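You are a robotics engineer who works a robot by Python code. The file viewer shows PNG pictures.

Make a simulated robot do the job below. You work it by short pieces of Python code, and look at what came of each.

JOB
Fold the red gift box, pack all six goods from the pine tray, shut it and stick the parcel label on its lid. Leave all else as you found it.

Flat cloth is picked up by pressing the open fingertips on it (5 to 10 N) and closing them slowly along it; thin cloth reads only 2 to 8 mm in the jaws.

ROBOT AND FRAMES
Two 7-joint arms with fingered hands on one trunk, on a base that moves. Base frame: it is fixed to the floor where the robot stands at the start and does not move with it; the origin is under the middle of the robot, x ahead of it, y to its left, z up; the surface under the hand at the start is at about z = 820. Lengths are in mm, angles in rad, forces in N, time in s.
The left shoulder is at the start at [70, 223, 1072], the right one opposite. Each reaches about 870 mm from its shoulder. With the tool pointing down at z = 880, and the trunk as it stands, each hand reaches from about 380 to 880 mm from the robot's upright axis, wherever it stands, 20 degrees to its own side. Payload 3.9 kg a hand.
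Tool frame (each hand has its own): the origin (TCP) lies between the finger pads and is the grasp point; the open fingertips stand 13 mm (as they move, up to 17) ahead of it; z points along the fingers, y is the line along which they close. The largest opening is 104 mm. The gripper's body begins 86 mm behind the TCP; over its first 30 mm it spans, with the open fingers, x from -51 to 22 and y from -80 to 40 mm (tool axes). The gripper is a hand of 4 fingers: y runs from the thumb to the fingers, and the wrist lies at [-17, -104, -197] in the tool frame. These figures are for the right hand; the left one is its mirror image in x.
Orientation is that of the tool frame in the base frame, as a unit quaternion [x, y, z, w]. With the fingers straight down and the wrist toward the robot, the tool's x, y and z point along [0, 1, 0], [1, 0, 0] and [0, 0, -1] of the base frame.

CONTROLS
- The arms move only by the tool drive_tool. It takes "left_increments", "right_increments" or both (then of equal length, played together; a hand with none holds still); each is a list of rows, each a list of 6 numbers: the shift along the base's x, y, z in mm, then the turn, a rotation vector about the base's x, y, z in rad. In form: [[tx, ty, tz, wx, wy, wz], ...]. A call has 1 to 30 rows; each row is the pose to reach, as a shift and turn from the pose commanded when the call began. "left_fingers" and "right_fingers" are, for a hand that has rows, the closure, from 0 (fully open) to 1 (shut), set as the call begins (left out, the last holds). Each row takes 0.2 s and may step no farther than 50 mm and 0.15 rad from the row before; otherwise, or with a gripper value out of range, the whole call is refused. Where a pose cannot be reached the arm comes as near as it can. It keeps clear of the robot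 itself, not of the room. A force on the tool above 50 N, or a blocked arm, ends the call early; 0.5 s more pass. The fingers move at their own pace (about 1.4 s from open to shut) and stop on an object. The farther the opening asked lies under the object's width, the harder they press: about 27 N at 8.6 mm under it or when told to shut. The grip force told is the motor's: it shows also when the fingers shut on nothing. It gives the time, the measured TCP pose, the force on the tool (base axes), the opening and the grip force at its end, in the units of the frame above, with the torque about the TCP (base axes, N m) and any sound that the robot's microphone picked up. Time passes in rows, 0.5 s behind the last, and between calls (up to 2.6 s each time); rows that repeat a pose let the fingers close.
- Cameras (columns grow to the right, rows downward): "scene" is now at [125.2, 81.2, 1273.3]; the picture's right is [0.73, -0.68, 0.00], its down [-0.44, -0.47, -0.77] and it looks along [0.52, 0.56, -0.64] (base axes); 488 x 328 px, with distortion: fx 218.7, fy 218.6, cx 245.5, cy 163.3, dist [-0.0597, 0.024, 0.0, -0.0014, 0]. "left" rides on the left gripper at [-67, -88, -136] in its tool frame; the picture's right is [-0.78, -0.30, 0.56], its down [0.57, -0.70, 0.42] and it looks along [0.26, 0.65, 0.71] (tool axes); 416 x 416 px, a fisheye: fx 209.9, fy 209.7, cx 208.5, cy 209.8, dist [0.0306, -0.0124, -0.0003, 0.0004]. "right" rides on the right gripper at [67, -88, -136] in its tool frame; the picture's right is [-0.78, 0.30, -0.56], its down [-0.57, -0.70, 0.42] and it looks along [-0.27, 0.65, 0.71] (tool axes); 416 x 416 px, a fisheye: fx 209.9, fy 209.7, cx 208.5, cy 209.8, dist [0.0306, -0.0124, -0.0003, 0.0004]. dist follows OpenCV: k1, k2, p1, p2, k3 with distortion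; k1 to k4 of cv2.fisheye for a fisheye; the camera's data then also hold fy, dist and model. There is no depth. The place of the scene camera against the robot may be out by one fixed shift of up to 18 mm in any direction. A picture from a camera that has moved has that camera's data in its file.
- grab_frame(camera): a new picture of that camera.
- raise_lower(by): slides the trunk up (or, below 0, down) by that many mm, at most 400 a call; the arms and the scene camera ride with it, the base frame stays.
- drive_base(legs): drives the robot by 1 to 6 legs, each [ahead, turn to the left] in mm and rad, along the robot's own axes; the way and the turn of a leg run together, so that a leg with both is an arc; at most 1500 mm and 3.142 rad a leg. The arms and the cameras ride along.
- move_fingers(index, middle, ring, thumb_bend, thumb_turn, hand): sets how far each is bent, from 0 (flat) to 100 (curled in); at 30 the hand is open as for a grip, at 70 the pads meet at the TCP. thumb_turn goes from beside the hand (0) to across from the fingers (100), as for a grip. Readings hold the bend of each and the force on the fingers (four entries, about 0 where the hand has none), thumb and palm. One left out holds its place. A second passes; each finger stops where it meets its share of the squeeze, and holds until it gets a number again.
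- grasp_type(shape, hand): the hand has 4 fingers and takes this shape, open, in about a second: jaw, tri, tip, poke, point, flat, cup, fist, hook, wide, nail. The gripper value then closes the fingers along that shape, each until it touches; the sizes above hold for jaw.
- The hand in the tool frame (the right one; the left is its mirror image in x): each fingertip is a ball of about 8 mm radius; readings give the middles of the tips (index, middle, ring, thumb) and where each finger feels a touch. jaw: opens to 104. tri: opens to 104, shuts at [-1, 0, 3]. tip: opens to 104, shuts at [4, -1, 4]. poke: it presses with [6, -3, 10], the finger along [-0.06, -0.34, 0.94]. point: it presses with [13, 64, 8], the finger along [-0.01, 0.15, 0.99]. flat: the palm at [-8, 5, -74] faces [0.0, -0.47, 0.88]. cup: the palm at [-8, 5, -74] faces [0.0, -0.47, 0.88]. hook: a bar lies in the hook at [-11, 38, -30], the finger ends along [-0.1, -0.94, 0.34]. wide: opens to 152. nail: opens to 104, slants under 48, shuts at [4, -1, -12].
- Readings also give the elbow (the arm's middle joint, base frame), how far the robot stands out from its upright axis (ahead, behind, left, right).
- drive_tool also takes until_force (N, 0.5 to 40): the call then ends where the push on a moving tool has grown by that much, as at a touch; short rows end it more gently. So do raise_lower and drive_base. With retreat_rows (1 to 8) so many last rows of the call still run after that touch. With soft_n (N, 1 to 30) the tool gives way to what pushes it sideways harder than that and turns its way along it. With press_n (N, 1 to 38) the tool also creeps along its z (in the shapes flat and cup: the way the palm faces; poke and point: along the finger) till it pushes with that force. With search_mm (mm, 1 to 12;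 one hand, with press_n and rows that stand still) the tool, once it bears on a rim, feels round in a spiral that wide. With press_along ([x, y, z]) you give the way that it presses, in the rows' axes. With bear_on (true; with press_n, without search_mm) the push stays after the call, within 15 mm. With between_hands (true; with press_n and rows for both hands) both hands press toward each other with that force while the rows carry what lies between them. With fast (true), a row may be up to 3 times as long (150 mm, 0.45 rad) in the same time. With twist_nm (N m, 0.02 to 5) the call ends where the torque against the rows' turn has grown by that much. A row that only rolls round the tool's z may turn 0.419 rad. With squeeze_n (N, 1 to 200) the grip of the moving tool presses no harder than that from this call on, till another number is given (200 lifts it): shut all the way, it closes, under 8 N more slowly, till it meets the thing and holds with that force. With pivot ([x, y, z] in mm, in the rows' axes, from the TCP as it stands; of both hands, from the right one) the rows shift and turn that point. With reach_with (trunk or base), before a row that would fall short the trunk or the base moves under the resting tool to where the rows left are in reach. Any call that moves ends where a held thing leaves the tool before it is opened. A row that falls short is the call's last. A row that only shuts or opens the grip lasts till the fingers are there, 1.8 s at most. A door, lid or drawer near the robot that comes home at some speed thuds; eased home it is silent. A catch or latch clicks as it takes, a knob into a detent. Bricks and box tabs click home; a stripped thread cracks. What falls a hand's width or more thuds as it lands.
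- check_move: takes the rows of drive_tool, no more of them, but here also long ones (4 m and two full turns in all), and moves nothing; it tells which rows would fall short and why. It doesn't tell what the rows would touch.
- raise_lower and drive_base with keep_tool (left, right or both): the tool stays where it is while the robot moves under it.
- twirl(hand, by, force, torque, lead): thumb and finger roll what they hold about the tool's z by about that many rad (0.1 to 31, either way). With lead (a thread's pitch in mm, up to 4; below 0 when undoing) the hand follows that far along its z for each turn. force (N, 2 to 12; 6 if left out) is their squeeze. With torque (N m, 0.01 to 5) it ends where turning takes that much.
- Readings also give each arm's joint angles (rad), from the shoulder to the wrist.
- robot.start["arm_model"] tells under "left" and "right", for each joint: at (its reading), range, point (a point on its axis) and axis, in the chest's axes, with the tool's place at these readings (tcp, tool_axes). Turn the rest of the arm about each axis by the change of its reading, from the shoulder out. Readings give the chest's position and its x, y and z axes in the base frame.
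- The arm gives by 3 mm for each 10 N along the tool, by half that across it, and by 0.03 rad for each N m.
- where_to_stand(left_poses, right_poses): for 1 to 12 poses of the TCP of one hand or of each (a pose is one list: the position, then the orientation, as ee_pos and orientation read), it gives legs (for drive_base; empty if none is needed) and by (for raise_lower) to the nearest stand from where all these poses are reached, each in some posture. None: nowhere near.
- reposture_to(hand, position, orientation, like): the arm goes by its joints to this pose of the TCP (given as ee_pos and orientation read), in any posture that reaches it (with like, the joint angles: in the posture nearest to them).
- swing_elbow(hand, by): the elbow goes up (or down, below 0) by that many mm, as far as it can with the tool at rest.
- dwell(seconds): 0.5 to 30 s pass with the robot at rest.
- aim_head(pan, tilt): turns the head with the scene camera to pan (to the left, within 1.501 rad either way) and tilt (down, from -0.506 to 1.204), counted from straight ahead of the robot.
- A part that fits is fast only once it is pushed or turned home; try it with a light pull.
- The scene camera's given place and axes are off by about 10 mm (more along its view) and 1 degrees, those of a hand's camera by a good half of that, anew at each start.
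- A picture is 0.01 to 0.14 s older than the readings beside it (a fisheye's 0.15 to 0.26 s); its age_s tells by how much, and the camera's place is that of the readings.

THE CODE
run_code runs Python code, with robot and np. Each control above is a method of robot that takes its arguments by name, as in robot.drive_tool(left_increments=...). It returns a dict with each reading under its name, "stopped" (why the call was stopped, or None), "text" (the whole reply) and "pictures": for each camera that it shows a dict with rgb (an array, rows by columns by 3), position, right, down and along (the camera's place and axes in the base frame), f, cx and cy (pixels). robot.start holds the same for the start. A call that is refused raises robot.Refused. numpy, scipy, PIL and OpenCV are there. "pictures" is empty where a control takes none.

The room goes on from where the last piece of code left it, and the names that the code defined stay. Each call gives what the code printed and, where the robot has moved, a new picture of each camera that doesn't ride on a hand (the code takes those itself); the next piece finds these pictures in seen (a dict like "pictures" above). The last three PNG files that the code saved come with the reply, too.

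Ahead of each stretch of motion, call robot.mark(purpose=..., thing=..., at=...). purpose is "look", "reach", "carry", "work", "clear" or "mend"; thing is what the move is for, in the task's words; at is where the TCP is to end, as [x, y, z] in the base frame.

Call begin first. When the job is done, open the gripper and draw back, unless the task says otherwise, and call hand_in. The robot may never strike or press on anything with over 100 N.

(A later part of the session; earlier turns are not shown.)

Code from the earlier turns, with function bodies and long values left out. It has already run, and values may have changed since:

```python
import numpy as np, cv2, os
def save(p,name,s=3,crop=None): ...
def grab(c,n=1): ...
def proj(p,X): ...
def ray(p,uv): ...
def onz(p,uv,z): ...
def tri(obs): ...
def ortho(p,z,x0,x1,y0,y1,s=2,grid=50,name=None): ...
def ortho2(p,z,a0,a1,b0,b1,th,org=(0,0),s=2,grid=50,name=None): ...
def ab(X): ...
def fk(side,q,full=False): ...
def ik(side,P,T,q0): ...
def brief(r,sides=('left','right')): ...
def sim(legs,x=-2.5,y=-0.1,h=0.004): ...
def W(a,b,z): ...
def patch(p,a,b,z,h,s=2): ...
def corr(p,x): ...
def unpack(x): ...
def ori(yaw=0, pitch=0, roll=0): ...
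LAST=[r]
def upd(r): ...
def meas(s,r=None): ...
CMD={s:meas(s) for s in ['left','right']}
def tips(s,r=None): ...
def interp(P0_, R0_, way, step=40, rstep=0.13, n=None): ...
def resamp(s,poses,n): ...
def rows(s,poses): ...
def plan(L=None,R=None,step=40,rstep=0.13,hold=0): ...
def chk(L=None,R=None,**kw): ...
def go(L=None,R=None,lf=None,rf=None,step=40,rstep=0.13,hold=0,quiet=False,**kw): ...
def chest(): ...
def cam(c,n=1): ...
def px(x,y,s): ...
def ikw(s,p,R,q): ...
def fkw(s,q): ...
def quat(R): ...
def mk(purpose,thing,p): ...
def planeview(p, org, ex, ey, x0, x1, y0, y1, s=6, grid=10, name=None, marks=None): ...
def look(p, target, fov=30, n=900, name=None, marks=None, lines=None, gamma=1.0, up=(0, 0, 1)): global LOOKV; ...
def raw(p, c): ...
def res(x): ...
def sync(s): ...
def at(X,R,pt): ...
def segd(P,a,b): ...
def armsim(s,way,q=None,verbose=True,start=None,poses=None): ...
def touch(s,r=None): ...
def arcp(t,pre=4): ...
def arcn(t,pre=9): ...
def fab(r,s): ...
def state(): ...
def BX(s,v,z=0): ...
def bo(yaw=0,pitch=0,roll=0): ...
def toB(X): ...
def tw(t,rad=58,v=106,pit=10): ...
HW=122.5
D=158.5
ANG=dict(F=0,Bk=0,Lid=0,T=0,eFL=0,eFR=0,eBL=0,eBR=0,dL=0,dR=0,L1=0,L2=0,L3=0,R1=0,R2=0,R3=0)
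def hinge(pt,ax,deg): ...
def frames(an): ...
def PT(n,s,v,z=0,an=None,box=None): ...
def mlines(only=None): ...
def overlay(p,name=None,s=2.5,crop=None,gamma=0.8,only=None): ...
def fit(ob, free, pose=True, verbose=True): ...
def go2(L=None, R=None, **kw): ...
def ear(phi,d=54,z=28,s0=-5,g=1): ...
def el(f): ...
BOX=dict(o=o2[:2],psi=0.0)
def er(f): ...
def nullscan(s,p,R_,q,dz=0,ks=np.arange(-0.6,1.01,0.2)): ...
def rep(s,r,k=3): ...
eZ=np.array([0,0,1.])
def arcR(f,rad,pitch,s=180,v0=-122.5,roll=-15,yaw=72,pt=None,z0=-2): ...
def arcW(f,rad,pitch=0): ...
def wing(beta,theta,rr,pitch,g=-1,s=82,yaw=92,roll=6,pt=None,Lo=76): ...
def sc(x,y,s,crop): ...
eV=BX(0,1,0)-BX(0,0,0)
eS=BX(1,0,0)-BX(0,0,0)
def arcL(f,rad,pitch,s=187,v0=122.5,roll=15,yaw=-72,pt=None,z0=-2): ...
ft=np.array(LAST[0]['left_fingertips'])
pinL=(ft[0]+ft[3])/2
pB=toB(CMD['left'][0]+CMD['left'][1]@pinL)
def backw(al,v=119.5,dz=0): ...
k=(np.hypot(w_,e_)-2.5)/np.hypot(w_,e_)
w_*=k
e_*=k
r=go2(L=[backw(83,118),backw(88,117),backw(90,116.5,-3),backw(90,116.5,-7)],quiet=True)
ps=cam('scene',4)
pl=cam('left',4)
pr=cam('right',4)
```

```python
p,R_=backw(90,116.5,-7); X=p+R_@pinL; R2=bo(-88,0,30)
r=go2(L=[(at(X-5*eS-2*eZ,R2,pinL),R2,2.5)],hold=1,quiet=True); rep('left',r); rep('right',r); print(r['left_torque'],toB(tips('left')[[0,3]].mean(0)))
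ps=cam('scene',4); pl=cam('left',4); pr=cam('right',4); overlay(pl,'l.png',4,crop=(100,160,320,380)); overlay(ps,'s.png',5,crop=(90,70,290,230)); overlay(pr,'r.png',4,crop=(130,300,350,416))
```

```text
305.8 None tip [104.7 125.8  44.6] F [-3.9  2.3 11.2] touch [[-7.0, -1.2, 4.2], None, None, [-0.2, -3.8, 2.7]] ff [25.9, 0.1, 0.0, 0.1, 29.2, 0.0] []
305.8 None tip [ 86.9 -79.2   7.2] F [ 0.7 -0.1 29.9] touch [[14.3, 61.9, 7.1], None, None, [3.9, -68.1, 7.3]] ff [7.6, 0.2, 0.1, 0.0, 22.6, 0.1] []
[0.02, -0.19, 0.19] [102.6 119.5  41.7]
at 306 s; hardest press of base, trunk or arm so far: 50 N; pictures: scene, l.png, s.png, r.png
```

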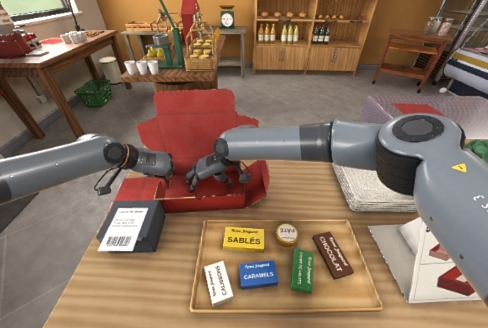

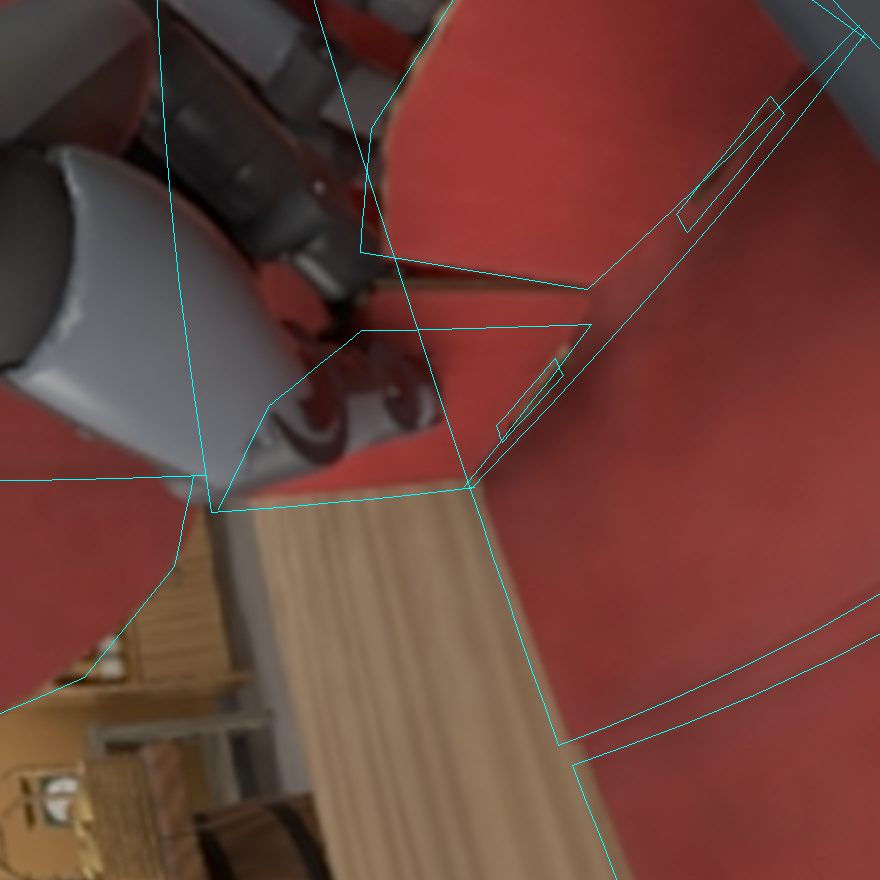

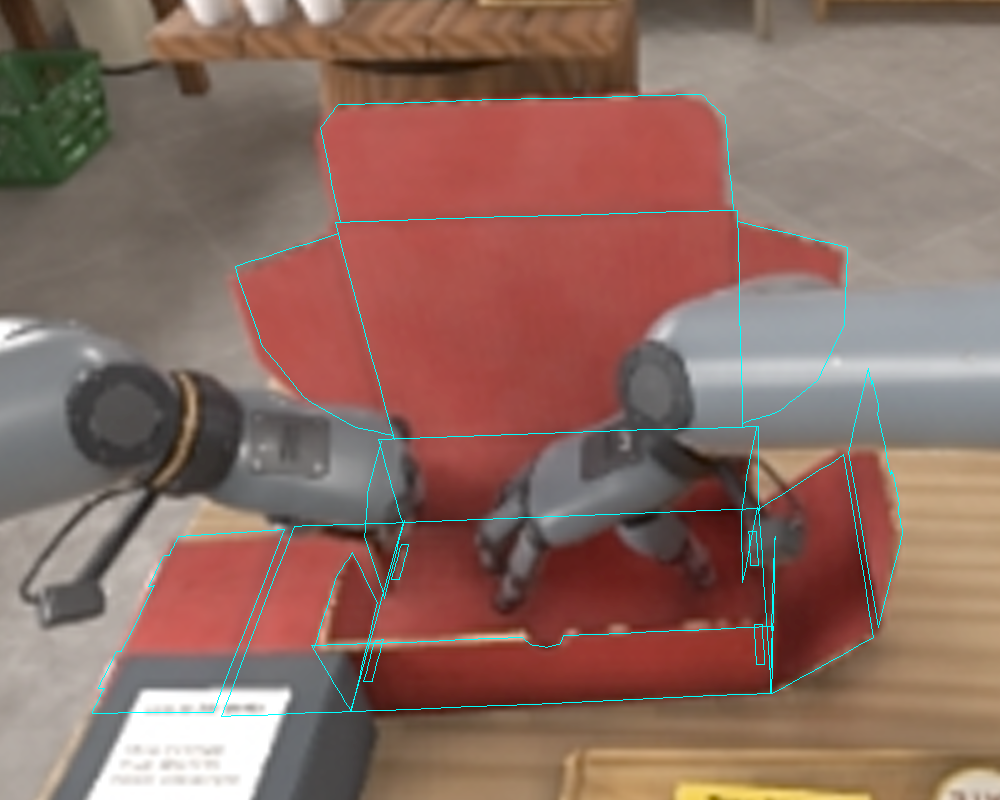

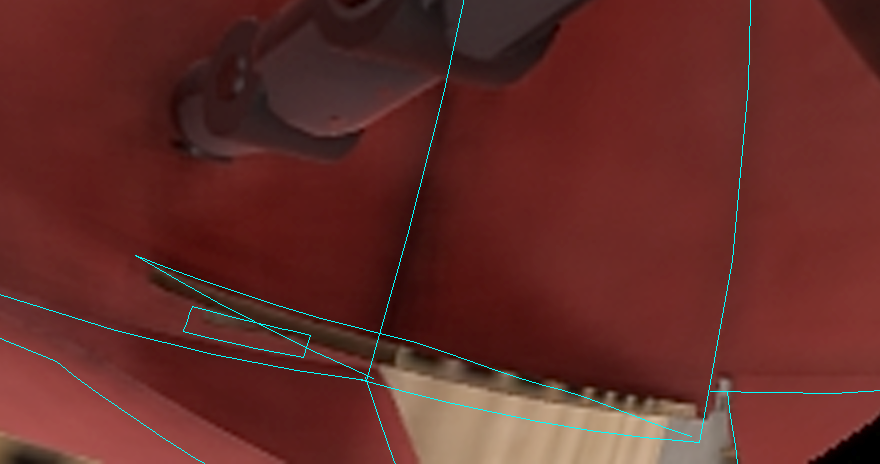

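```python
ANG['Bk']=89
FB=np.array([0.,35.5,4.])
def fw(beta,theta,d,pitch,g=-1,s=72,roll=0,pt=None):
    b_,t_=np.radians(beta),np.radians(theta); R_=bo(-g*90,pitch,-g*roll)
    v=HW+76*np.cos(b_)+d*np.cos(t_)+11*np.sin(t_); z=-1+76*np.sin(b_)+d*np.sin(t_)-11*np.cos(t_)
    return (at(BX(s,g*v,z),R_,FB if pt is None else pt),R_)
p0=fw(39,83,52,6)
wr=[(BX(82,-30,110),bo(90,2,-10)),(BX(78,-110,152),bo(90,2,-5)),(BX(72,-235,152),bo(90,5,0)),(p0[0]-18*eV+6*eZ,p0[1])]
q=armsim('right',wr,verbose=2)
stroke=[fw(39,83,52,6),fw(52,103,49,8),fw(65,123,46,10),fw(78,143,44,12),fw(88,162,42,12),fw(90,178,42,12),fw(90,192,50,11),fw(90,205,56,8),fw(90,216,63,4)]
print(); armsim('right',stroke,q=q,start=wr[-1],verbose=2)
```

```text
[679. 299. 865.] e0 el[ 426.  -46. 1177.] wr[ 662.  186. 1057.] card156 [ 1.6   0.48 -1.64  1.26  2.14 -0.61 -0.87]
[677. 295. 899.] e0 el[ 424.  -54. 1196.] wr[ 663.  183. 1091.] card164 [ 1.65  0.53 -1.62  1.3   2.17 -0.66 -0.85]
[676. 291. 932.] e0 el[ 421.  -60. 1213.] wr[ 664.  179. 1125.] card174 [ 1.69  0.56 -1.59  1.32  2.19 -0.72 -0.83]
[676. 251. 954.] e0 el[ 415.  -88. 1220.] wr[ 672.  140. 1147.] card167 [ 1.69  0.67 -1.55  1.35  2.25 -0.81 -0.88]
[676. 211. 974.] e0 el[ 407. -112. 1226.] wr[ 681.  100. 1168.] card164 [ 1.68  0.76 -1.52  1.36  2.3  -0.92 -0.93]
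[676. 170. 974.] e0 el[ 398. -137. 1222.] wr[ 687.   55. 1166.] card150 [ 1.64  0.84 -1.49  1.37  2.35 -0.98 -1.  ]
[676. 128. 974.] e0 el[ 389. -158. 1217.] wr[ 692.   11. 1164.] card139 [ 1.6   0.91 -1.47  1.35  2.39 -1.06 -1.07]
[676.  86. 974.] e0 el[ 381. -175. 1213.] wr[ 698.  -34. 1161.] card127 [ 1.57  0.97 -1.45  1.32  2.44 -1.14 -1.14]
[676.  77. 950.] e0 el[ 381. -178. 1201.] wr[ 699.  -44. 1136.] card110 [ 1.52  0.97 -1.45  1.31  2.44 -1.12 -1.19]
[676.  69. 926.] e0 el[ 381. -180. 1189.] wr[ 699.  -55. 1110.] card92 [ 1.48  0.96 -1.45  1.29  2.44 -1.1  -1.24]

[676.  87. 920.] e0 el[ 385. -173. 1187.] wr[ 698.  -37. 1104.] card92 [ 1.48  0.93 -1.46  1.3   2.43 -1.07 -1.21]
[674. 116. 931.] e0 el[ 390. -165. 1189.] wr[ 697.  -13. 1111.] card100 [ 1.49  0.9  -1.45  1.31  2.44 -1.04 -1.18]
[673. 147. 933.] e0 el[ 396. -154. 1186.] wr[ 696.   11. 1108.] card103 [ 1.5   0.86 -1.43  1.3   2.45 -1.01 -1.16]
[671. 176. 928.] e0 el[ 402. -142. 1179.] wr[ 695.   34. 1098.] card102 [ 1.49  0.81 -1.42  1.29  2.46 -0.96 -1.16]
[670. 197. 917.] e0 el[ 408. -129. 1174.] wr[ 694.   55. 1088.] card104 [ 1.49  0.76 -1.43  1.27  2.45 -0.93 -1.14]
[670. 205. 906.] e0 el[ 410. -123. 1169.] wr[ 694.   63. 1077.] card102 [ 1.47  0.73 -1.44  1.26  2.44 -0.91 -1.14]
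[670. 214. 895.] e0 el[ 413. -114. 1165.] wr[ 693.   75. 1068.] card104 [ 1.48  0.7  -1.46  1.24  2.42 -0.9  -1.13]
[669. 218. 883.] e0 el[ 417. -103. 1166.] wr[ 692.   88. 1063.] card111 [ 1.49  0.66 -1.49  1.23  2.39 -0.88 -1.1 ]
[669. 220. 871.] e0 el[ 420.  -90. 1169.] wr[ 692.  103. 1060.] card121 [ 1.52  0.62 -1.54  1.21  2.35 -0.88 -1.05]
at 306 s; hardest press of base, trunk or arm so far: 50 N; pictures: none, as the robot has not moved
```

```python
mk('reach','right side wall of the gift box',wr[-1][0])
r=go(R=[(CMD['right'][0]+[0,0,36],CMD['right'][1],18)],quiet=True); sync('right'); rep('right',r); rep('left',r)
r=go(R=wr,rf=0.47,quiet=True); rep('right',r); rep('left',r); print(r['right_fingertips'],toB(tips('right')),ab(r['right_elbow']))
ps=cam('scene',4); pl=cam('left',4); pr=cam('right',4); overlay(pl,'l.png',2.4); overlay(ps,'s.png',5,crop=(90,70,310,230)); overlay(pr,'r.png',2.4)
```

```text
307.9 None tip [ 85.8 -79.6  23.2] F [-0.5 -0.8  0.5] touch None ff [0.0, 0.0, 0.0, 0.0, 0.0, 0.0] []
307.9 None tip [108.9 125.6  41.5] F [-1.6  2.   9.7] touch [[-7.2, -1.7, 3.9], None, None, [0.2, -4.2, 1.7]] ff [25.9, 0.1, 0.1, 0.0, 28.2, 0.0] []
311.4 None tip [  72.8 -290.1   92.4] F [-0.1 -0.3  0.1] touch None ff [0.0, 0.0, 0.0, 0.0, 0.0, 0.0] []
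311.4 None tip [110.1 125.9  41.7] F [0.1 2.9 9. ] touch [[-7.1, -3.3, 4.0], None, None, [1.2, -5.5, 2.3]] ff [25.3, 0.1, 0.0, 0.0, 27.8, 0.1] []
[[10.6, 36.2, 3.6], [-11.3, 34.4, 4.5], [-33.4, 35.1, 1.3], [-0.3, -36.3, 3.6]] [[  62.1 -217.9   99.9]
 [  84.  -219.7   98.7]
 [ 106.1 -219.4  101.9]
 [  72.8 -290.1   92.4]] [ 386.6 -186.8 1185.9]
at 311 s; hardest press of base, trunk or arm so far: 50 N; pictures: scene, l.png, s.png, r.png
```

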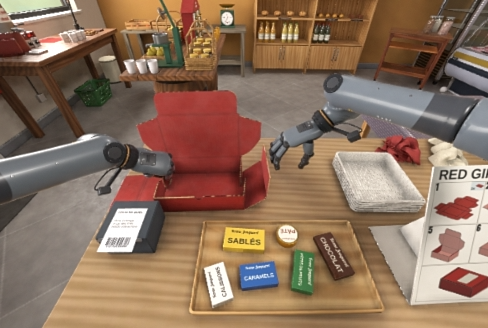

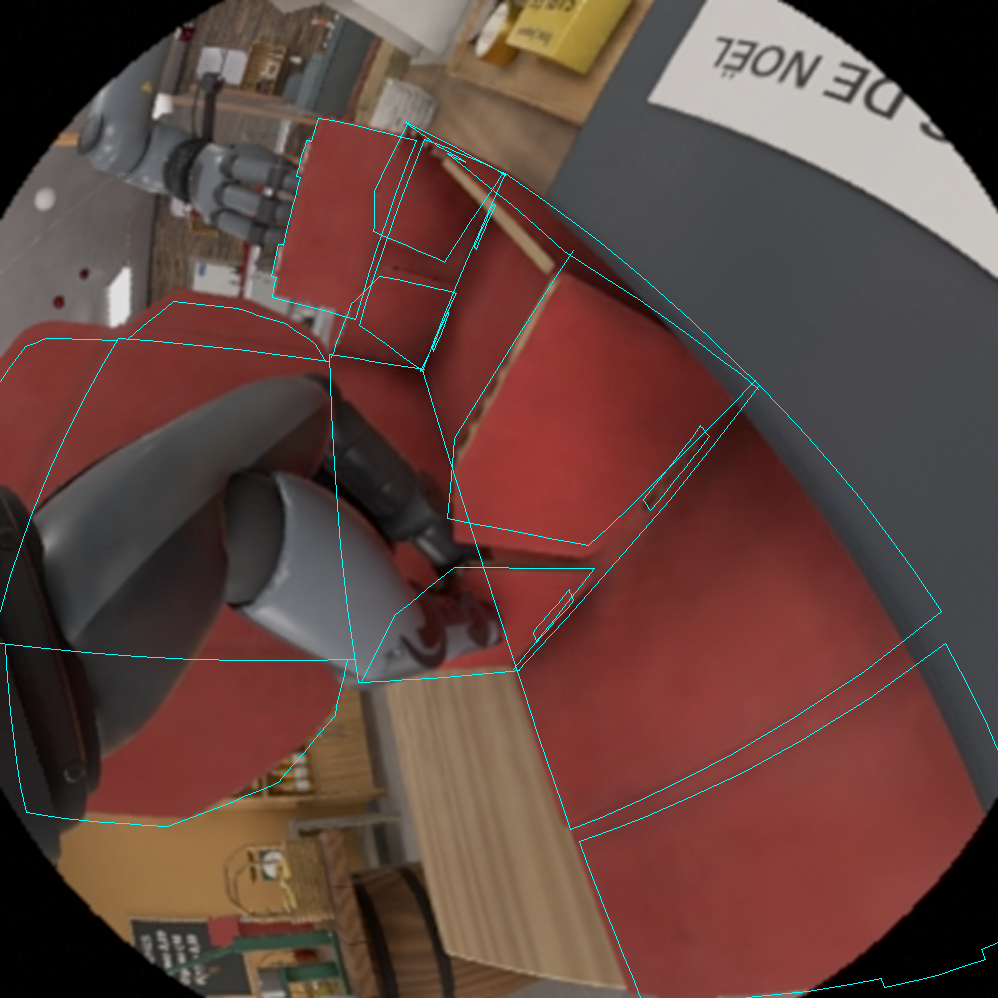

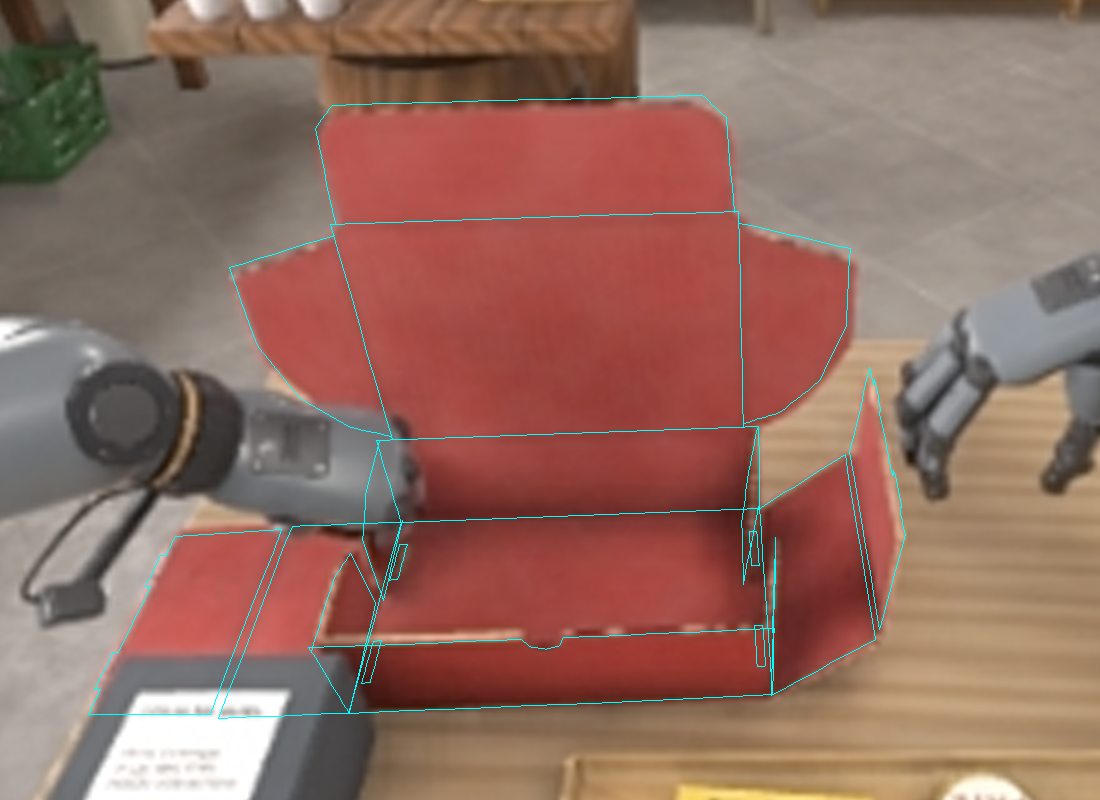

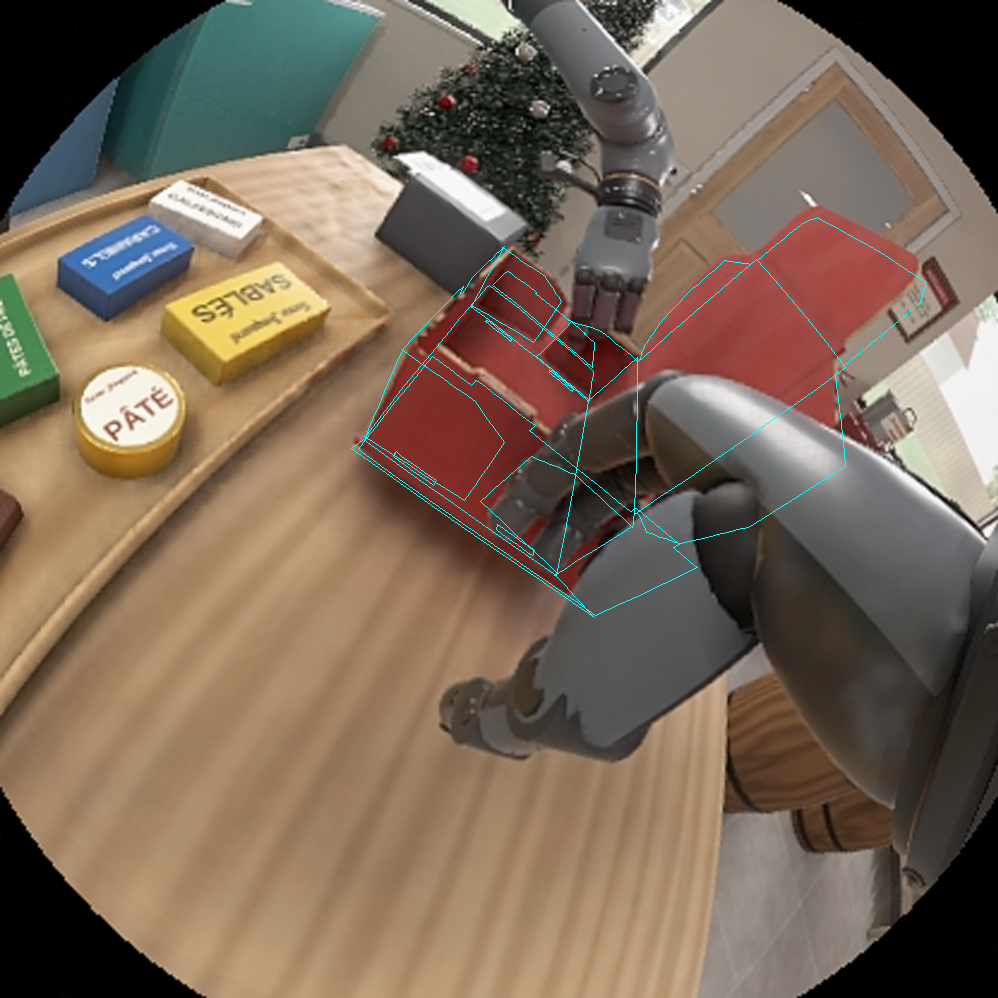

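```python
BOX['o']=np.array([595.,316.5]); BOX['psi']=2.0; ANG['Bk']=91; ANG['F']=82
eV=BX(0,1,0)-BX(0,0,0); eS=BX(1,0,0)-BX(0,0,0)
sync('right')
mk('work','right side wall of the gift box: roll it over the ears',BX(80,-118,35))
stroke=[fw(*a,s=80) for a in ((39,83,52,6),(52,103,49,8),(65,123,46,10),(78,143,44,12),(88,162,42,12))]
r=go2(R=stroke,step=16,quiet=True); rep('right',r,1); rep('left',r)
ANG.update(R1=80,R2=42,R3=42,eFR=88)
ps=cam('scene',4); pl=cam('left',4); pr=cam('right',4); overlay(pl,'l.png',5,crop=(80,20,260,200)); overlay(ps,'s.png',7,crop=(170,120,310,230)); overlay(pr,'r.png',4,crop=(80,120,300,340))
```

```text
313.8 None tip [ 91.8 -88.1 102.7] F [-0.4 -0.5  1.8] touch [[15.2, 37.9, 12.8], None, None, None] ff [1.3, 0.1, 0.0, 0.1, 0.1, 0.1] []
313.8 None tip [105.2 128.4  40.9] F [-0.   2.1  9.3] touch [[-6.8, -3.1, 4.7], None, None, [0.0, -6.5, 2.2]] ff [24.6, 0.1, 0.0, 0.0, 26.9, 0.0] []
at 314 s; hardest press of base, trunk or arm so far: 50 N; pictures: scene, l.png, s.png, r.png
```

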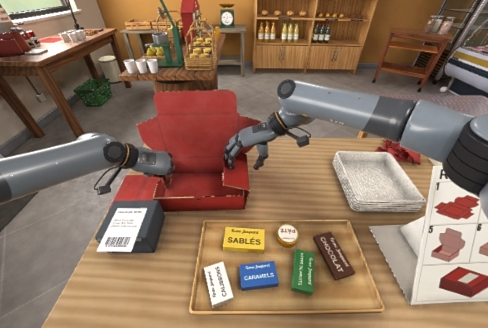

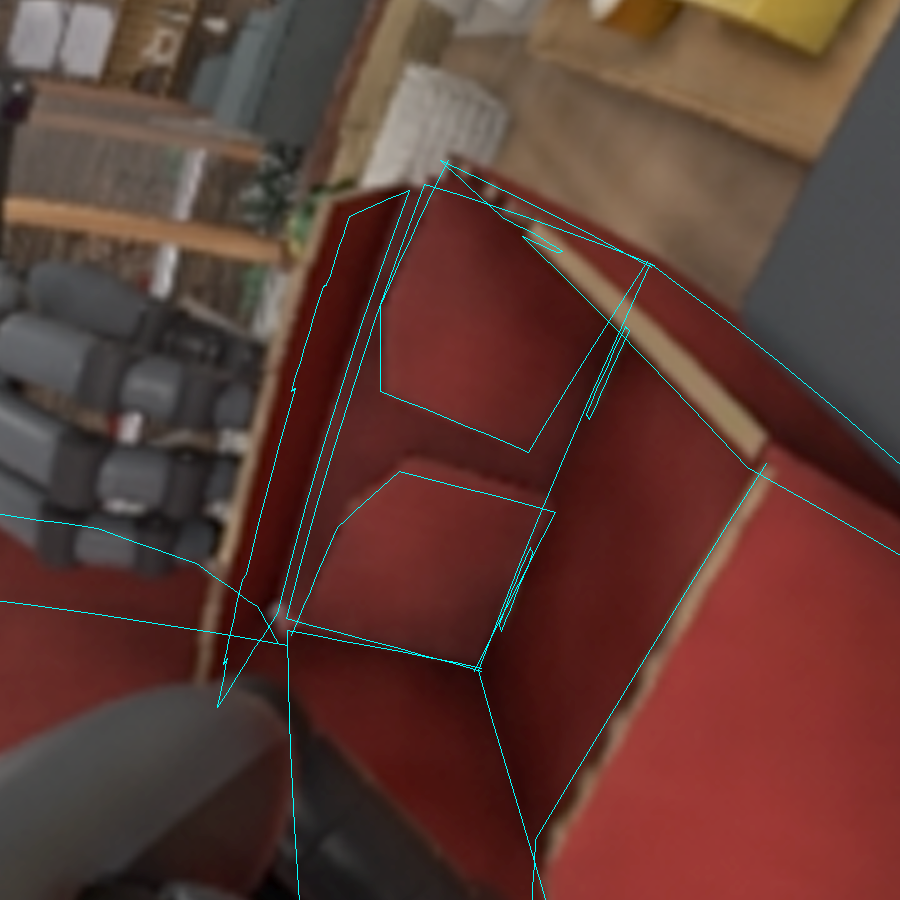

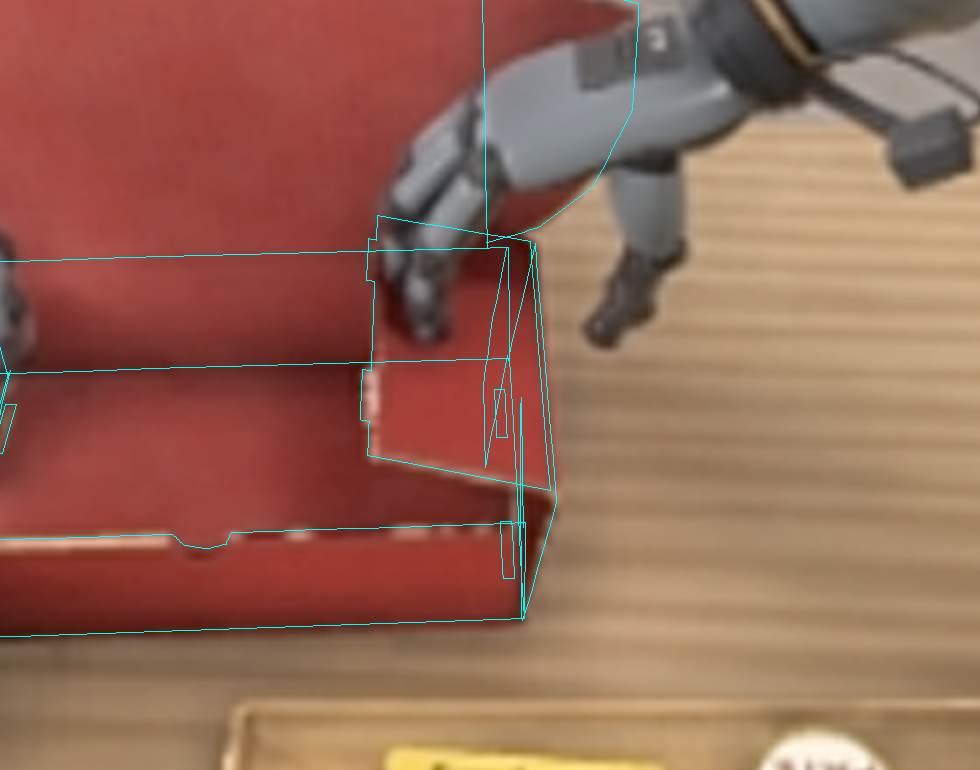

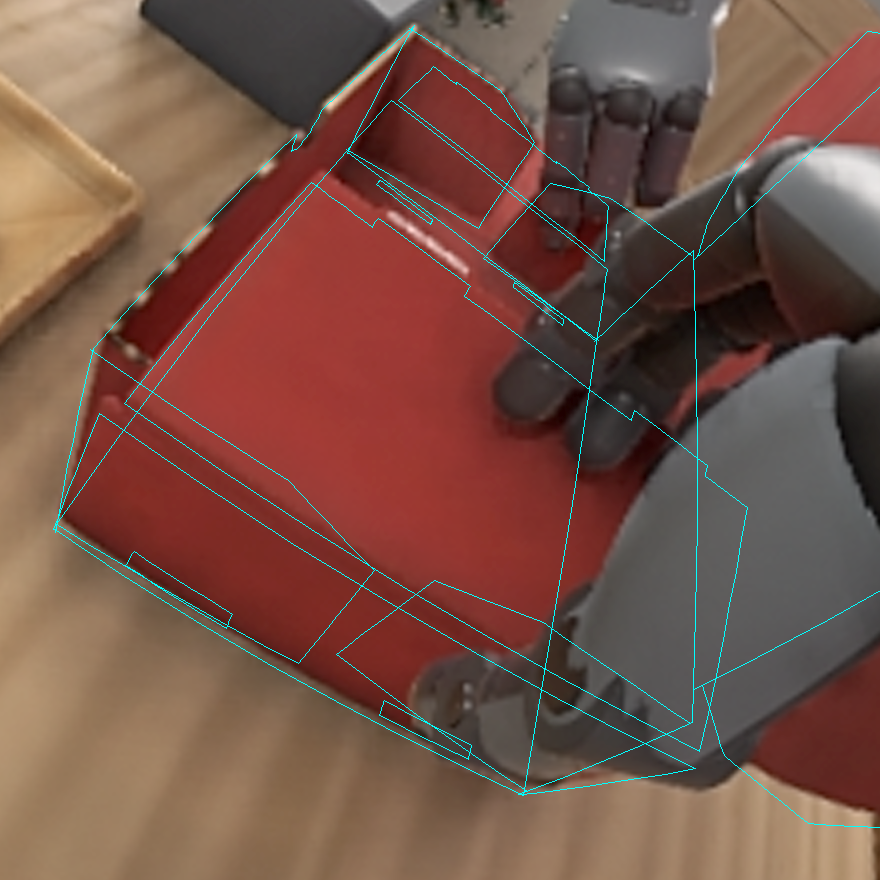

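```python
stroke=[fw(*a,s=80) for a in ((90,178,44,12),(90,192,51,11),(90,205,58,8),(90,214,64,5))]
r=go2(R=stroke,step=8,quiet=True); rep('right',r,1); print(toB(tips('right'))); rep('left',r)
ANG.update(R1=87,R2=63,R3=63,eFR=90,eBR=95)
ps=cam('scene',4); pl=cam('left',4); pr=cam('right',4); overlay(pl,'l.png',5,crop=(80,20,260,200)); overlay(ps,'s.png',7,crop=(170,120,310,230)); overlay(pr,'r.png',4,crop=(80,120,300,340))
```

```text
315.9 None tip [ 91.8 -60.9  51.5] F [-0.6 -0.9  3.7] touch [[10.6, 32.4, 8.6], [-10.9, 31.3, 10.6], None, [0.0, -29.4, 2.7]] ff [2.1, 2.0, 0.1, 0.0, 0.9, 0.1] []
[[  69.9  -62.1   50.7]
 [  91.8  -60.9   51.5]
 [ 113.8  -61.9   53.6]
 [  80.4 -134.    45.1]]
315.9 None tip [105.2 128.4  41.1] F [0.7 1.6 8. ] touch [[-7.5, -2.4, 3.9], None, None, [0.5, -6.3, 2.1]] ff [24.2, 0.0, 0.1, 0.0, 26.6, 0.0] []
at 316 s; hardest press of base, trunk or arm so far: 50 N; pictures: scene, l.png, s.png, r.png
```

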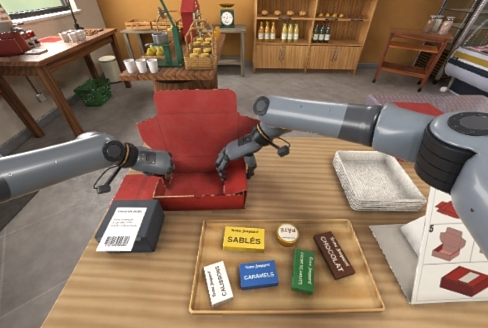

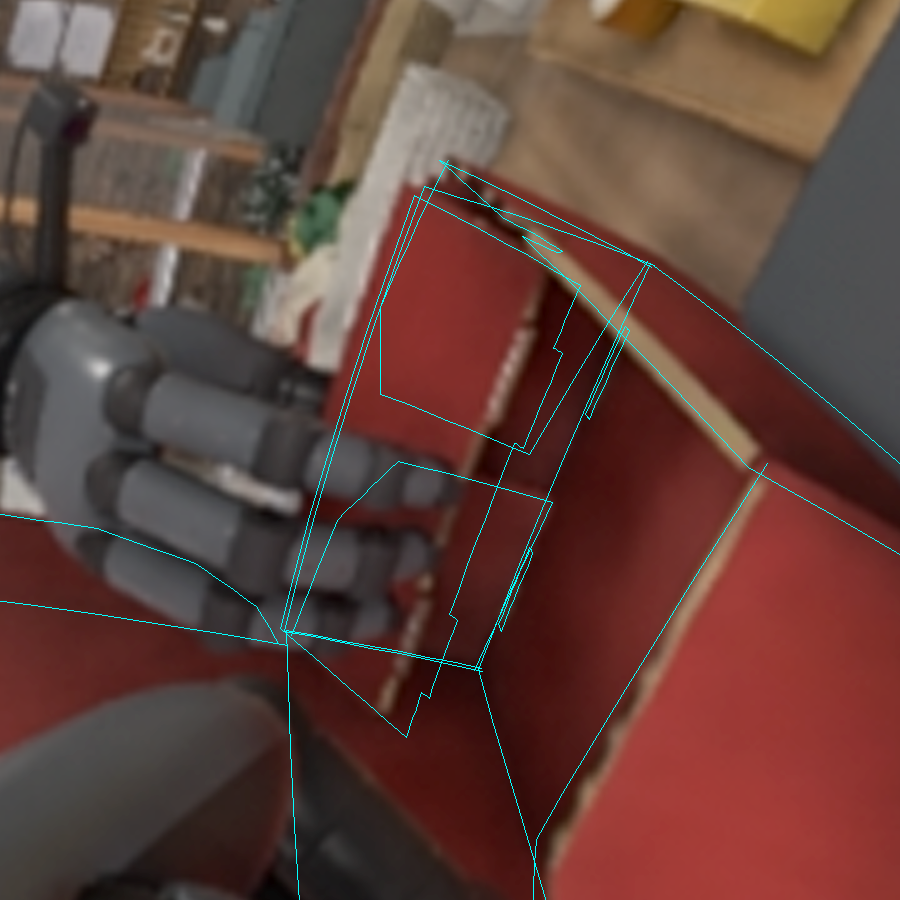

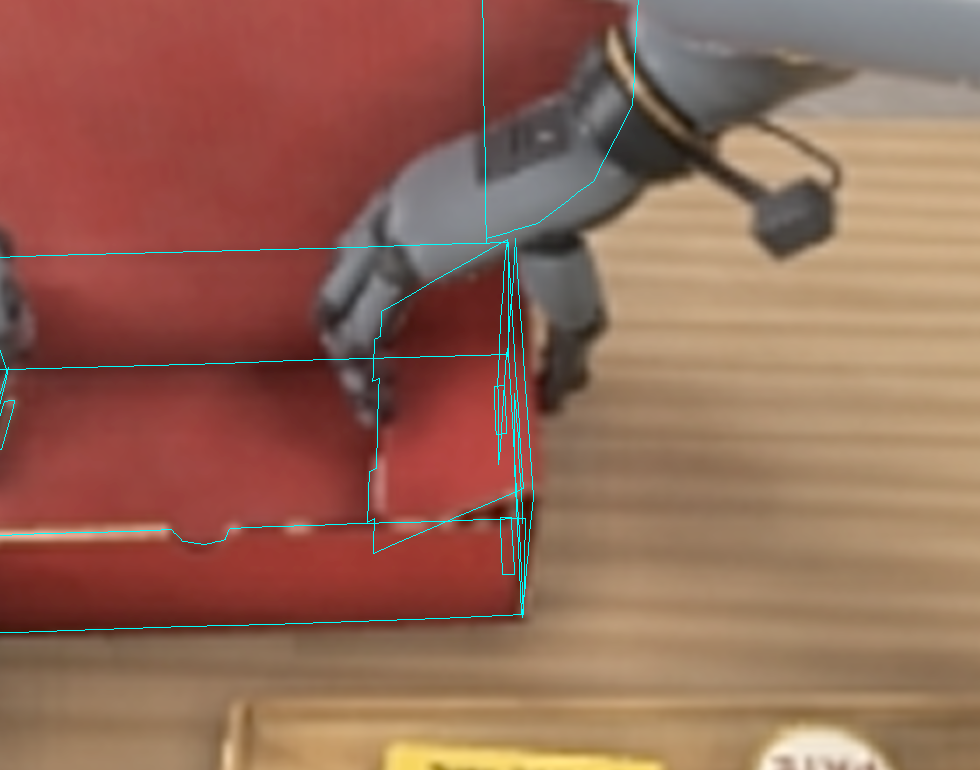

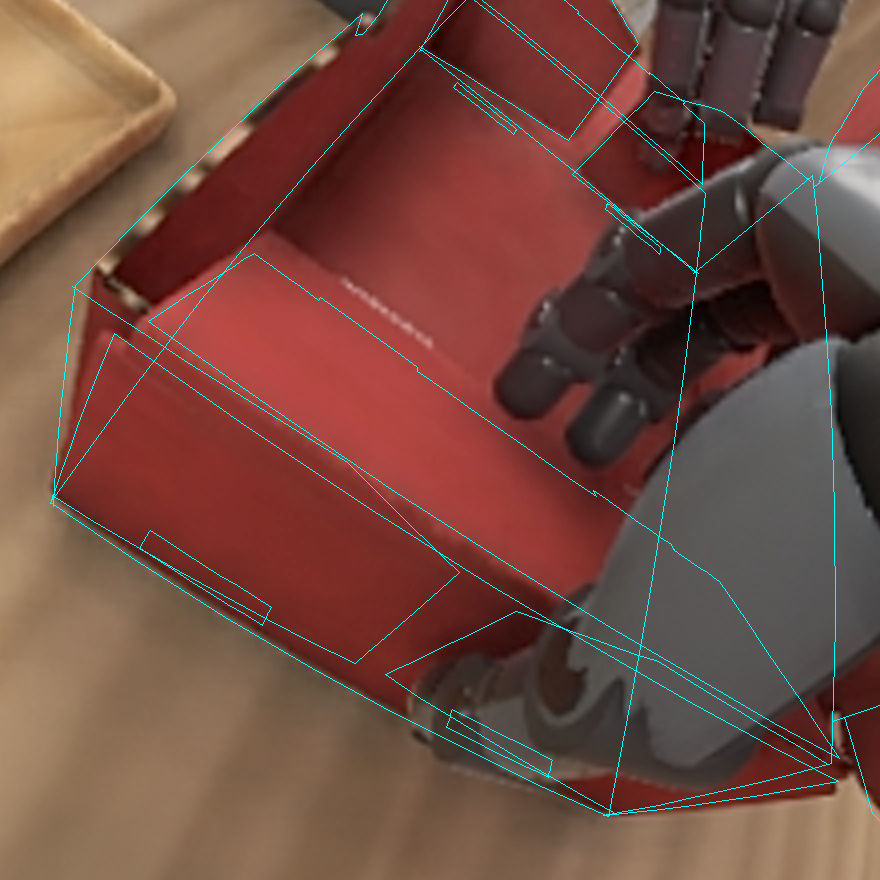

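```python
print(LAST[0]['right_bend'])
r=upd(robot.move_fingers(index=60,middle=60,ring=60,hand='right')); rep('right',r,1); print(toB(tips('right')),r['right_bend'])
p,R_=CMD['right']; R2=bo(90,0,0); th=np.array(r['right_fingertips'][3]); X=p+R_@th
r=go2(R=[(at(X-11*eZ+1*eV,R2,th),R2,5)],quiet=True); rep('right',r,1); print(toB(tips('right')),r['right_bend'])
ANG.update(R1=88,R2=72,R3=72)
pl=cam('left',4); pr=cam('right',4); overlay(pl,'l.png',5,crop=(80,20,260,200)); overlay(pr,'r.png',4,crop=(80,120,300,340))
```

```text
[49.0, 48.0, 49.0, 49.0, 100.0]
317.2 None tip [ 90.7 -65.4  51.8] F [-0.   2.6  5. ] touch [[9.6, 23.9, 9.4], [-9.3, 26.5, 12.1], [-35.9, 22.2, 9.6], [-0.2, -33.0, 2.9]] ff [2.0, 1.9, 6.5, 0.0, 4.9, 0.0] []
[[  70.7  -67.2   51.9]
 [  90.7  -65.4   51.8]
 [ 109.9  -71.6   55.9]
 [  80.6 -134.6   47.5]] [54.0, 53.0, 58.0, 48.0, 99.0]
318.2 None tip [ 90.1 -67.6  45.9] F [-4.   1.7 23.9] touch [[9.0, 21.9, 9.2], [-10.7, 22.3, 9.6], [-35.5, 18.8, 8.0], [0.2, -35.1, 2.7]] ff [9.3, 6.0, 7.5, 0.0, 7.1, 0.0] []
[[  70.6  -68.8   45.3]
 [  90.1  -67.6   45.9]
 [ 110.7  -74.1   51.5]
 [  80.3 -133.9   46.3]] [56.0, 56.0, 62.0, 48.0, 99.0]
at 318 s; hardest press of base, trunk or arm so far: 50 N; pictures: scene, l.png, r.png
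```

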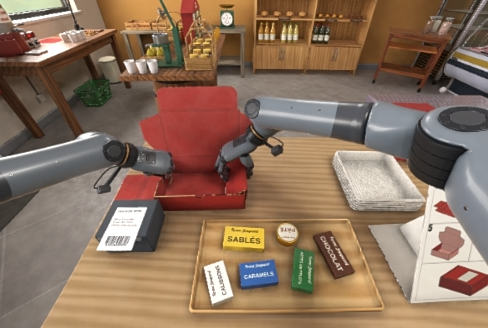

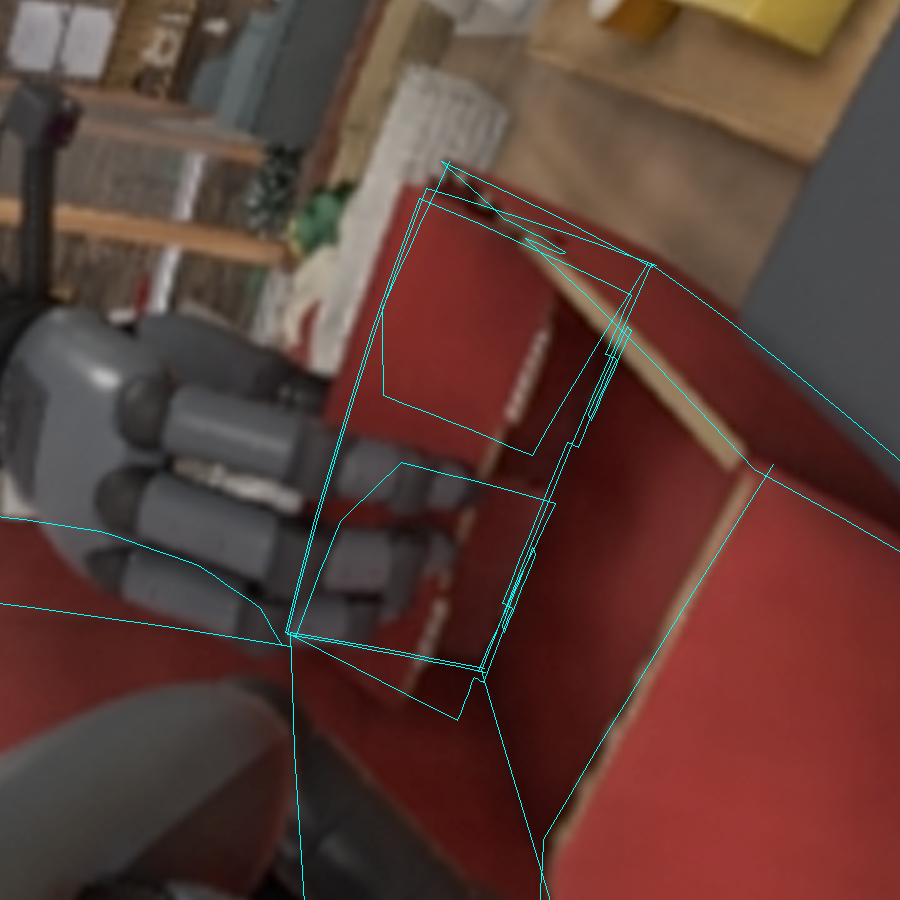

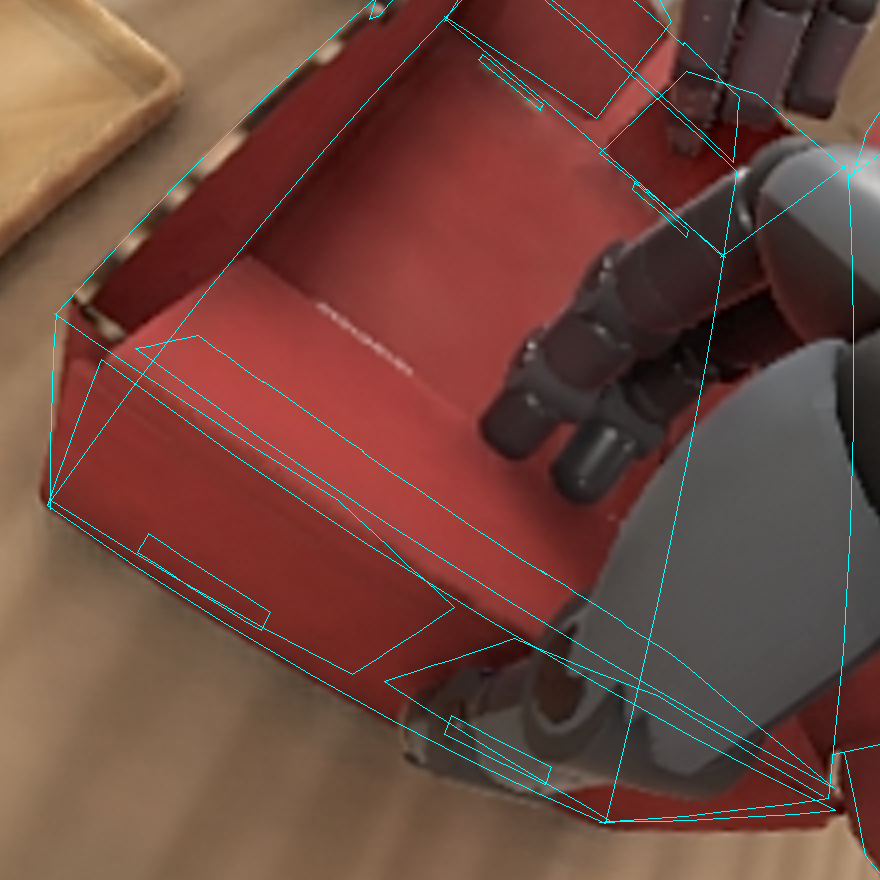

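```python
ps=cam('scene',8); pl=cam('left',8); pr=cam('right',8)
look(pl,BX(100,-110,40),fov=32,name='l.png',gamma=0.55)
look(pr,BX(40,-120,55),fov=55,name='r.png',gamma=0.6)
look(ps,BX(60,-115,50),fov=14,name='s.png',gamma=0.6)
print(toB(ab(pl['position'])),toB(ab(pr['position'])),toB(ab(ps['position'])))
```

```text
[-30.5 204.7 118.1] [  14.  -179.2  177.5] [-394.  -102.8  516.2]
at 318 s; hardest press of base, trunk or arm so far: 50 N; pictures: l.png, r.png, s.png
```

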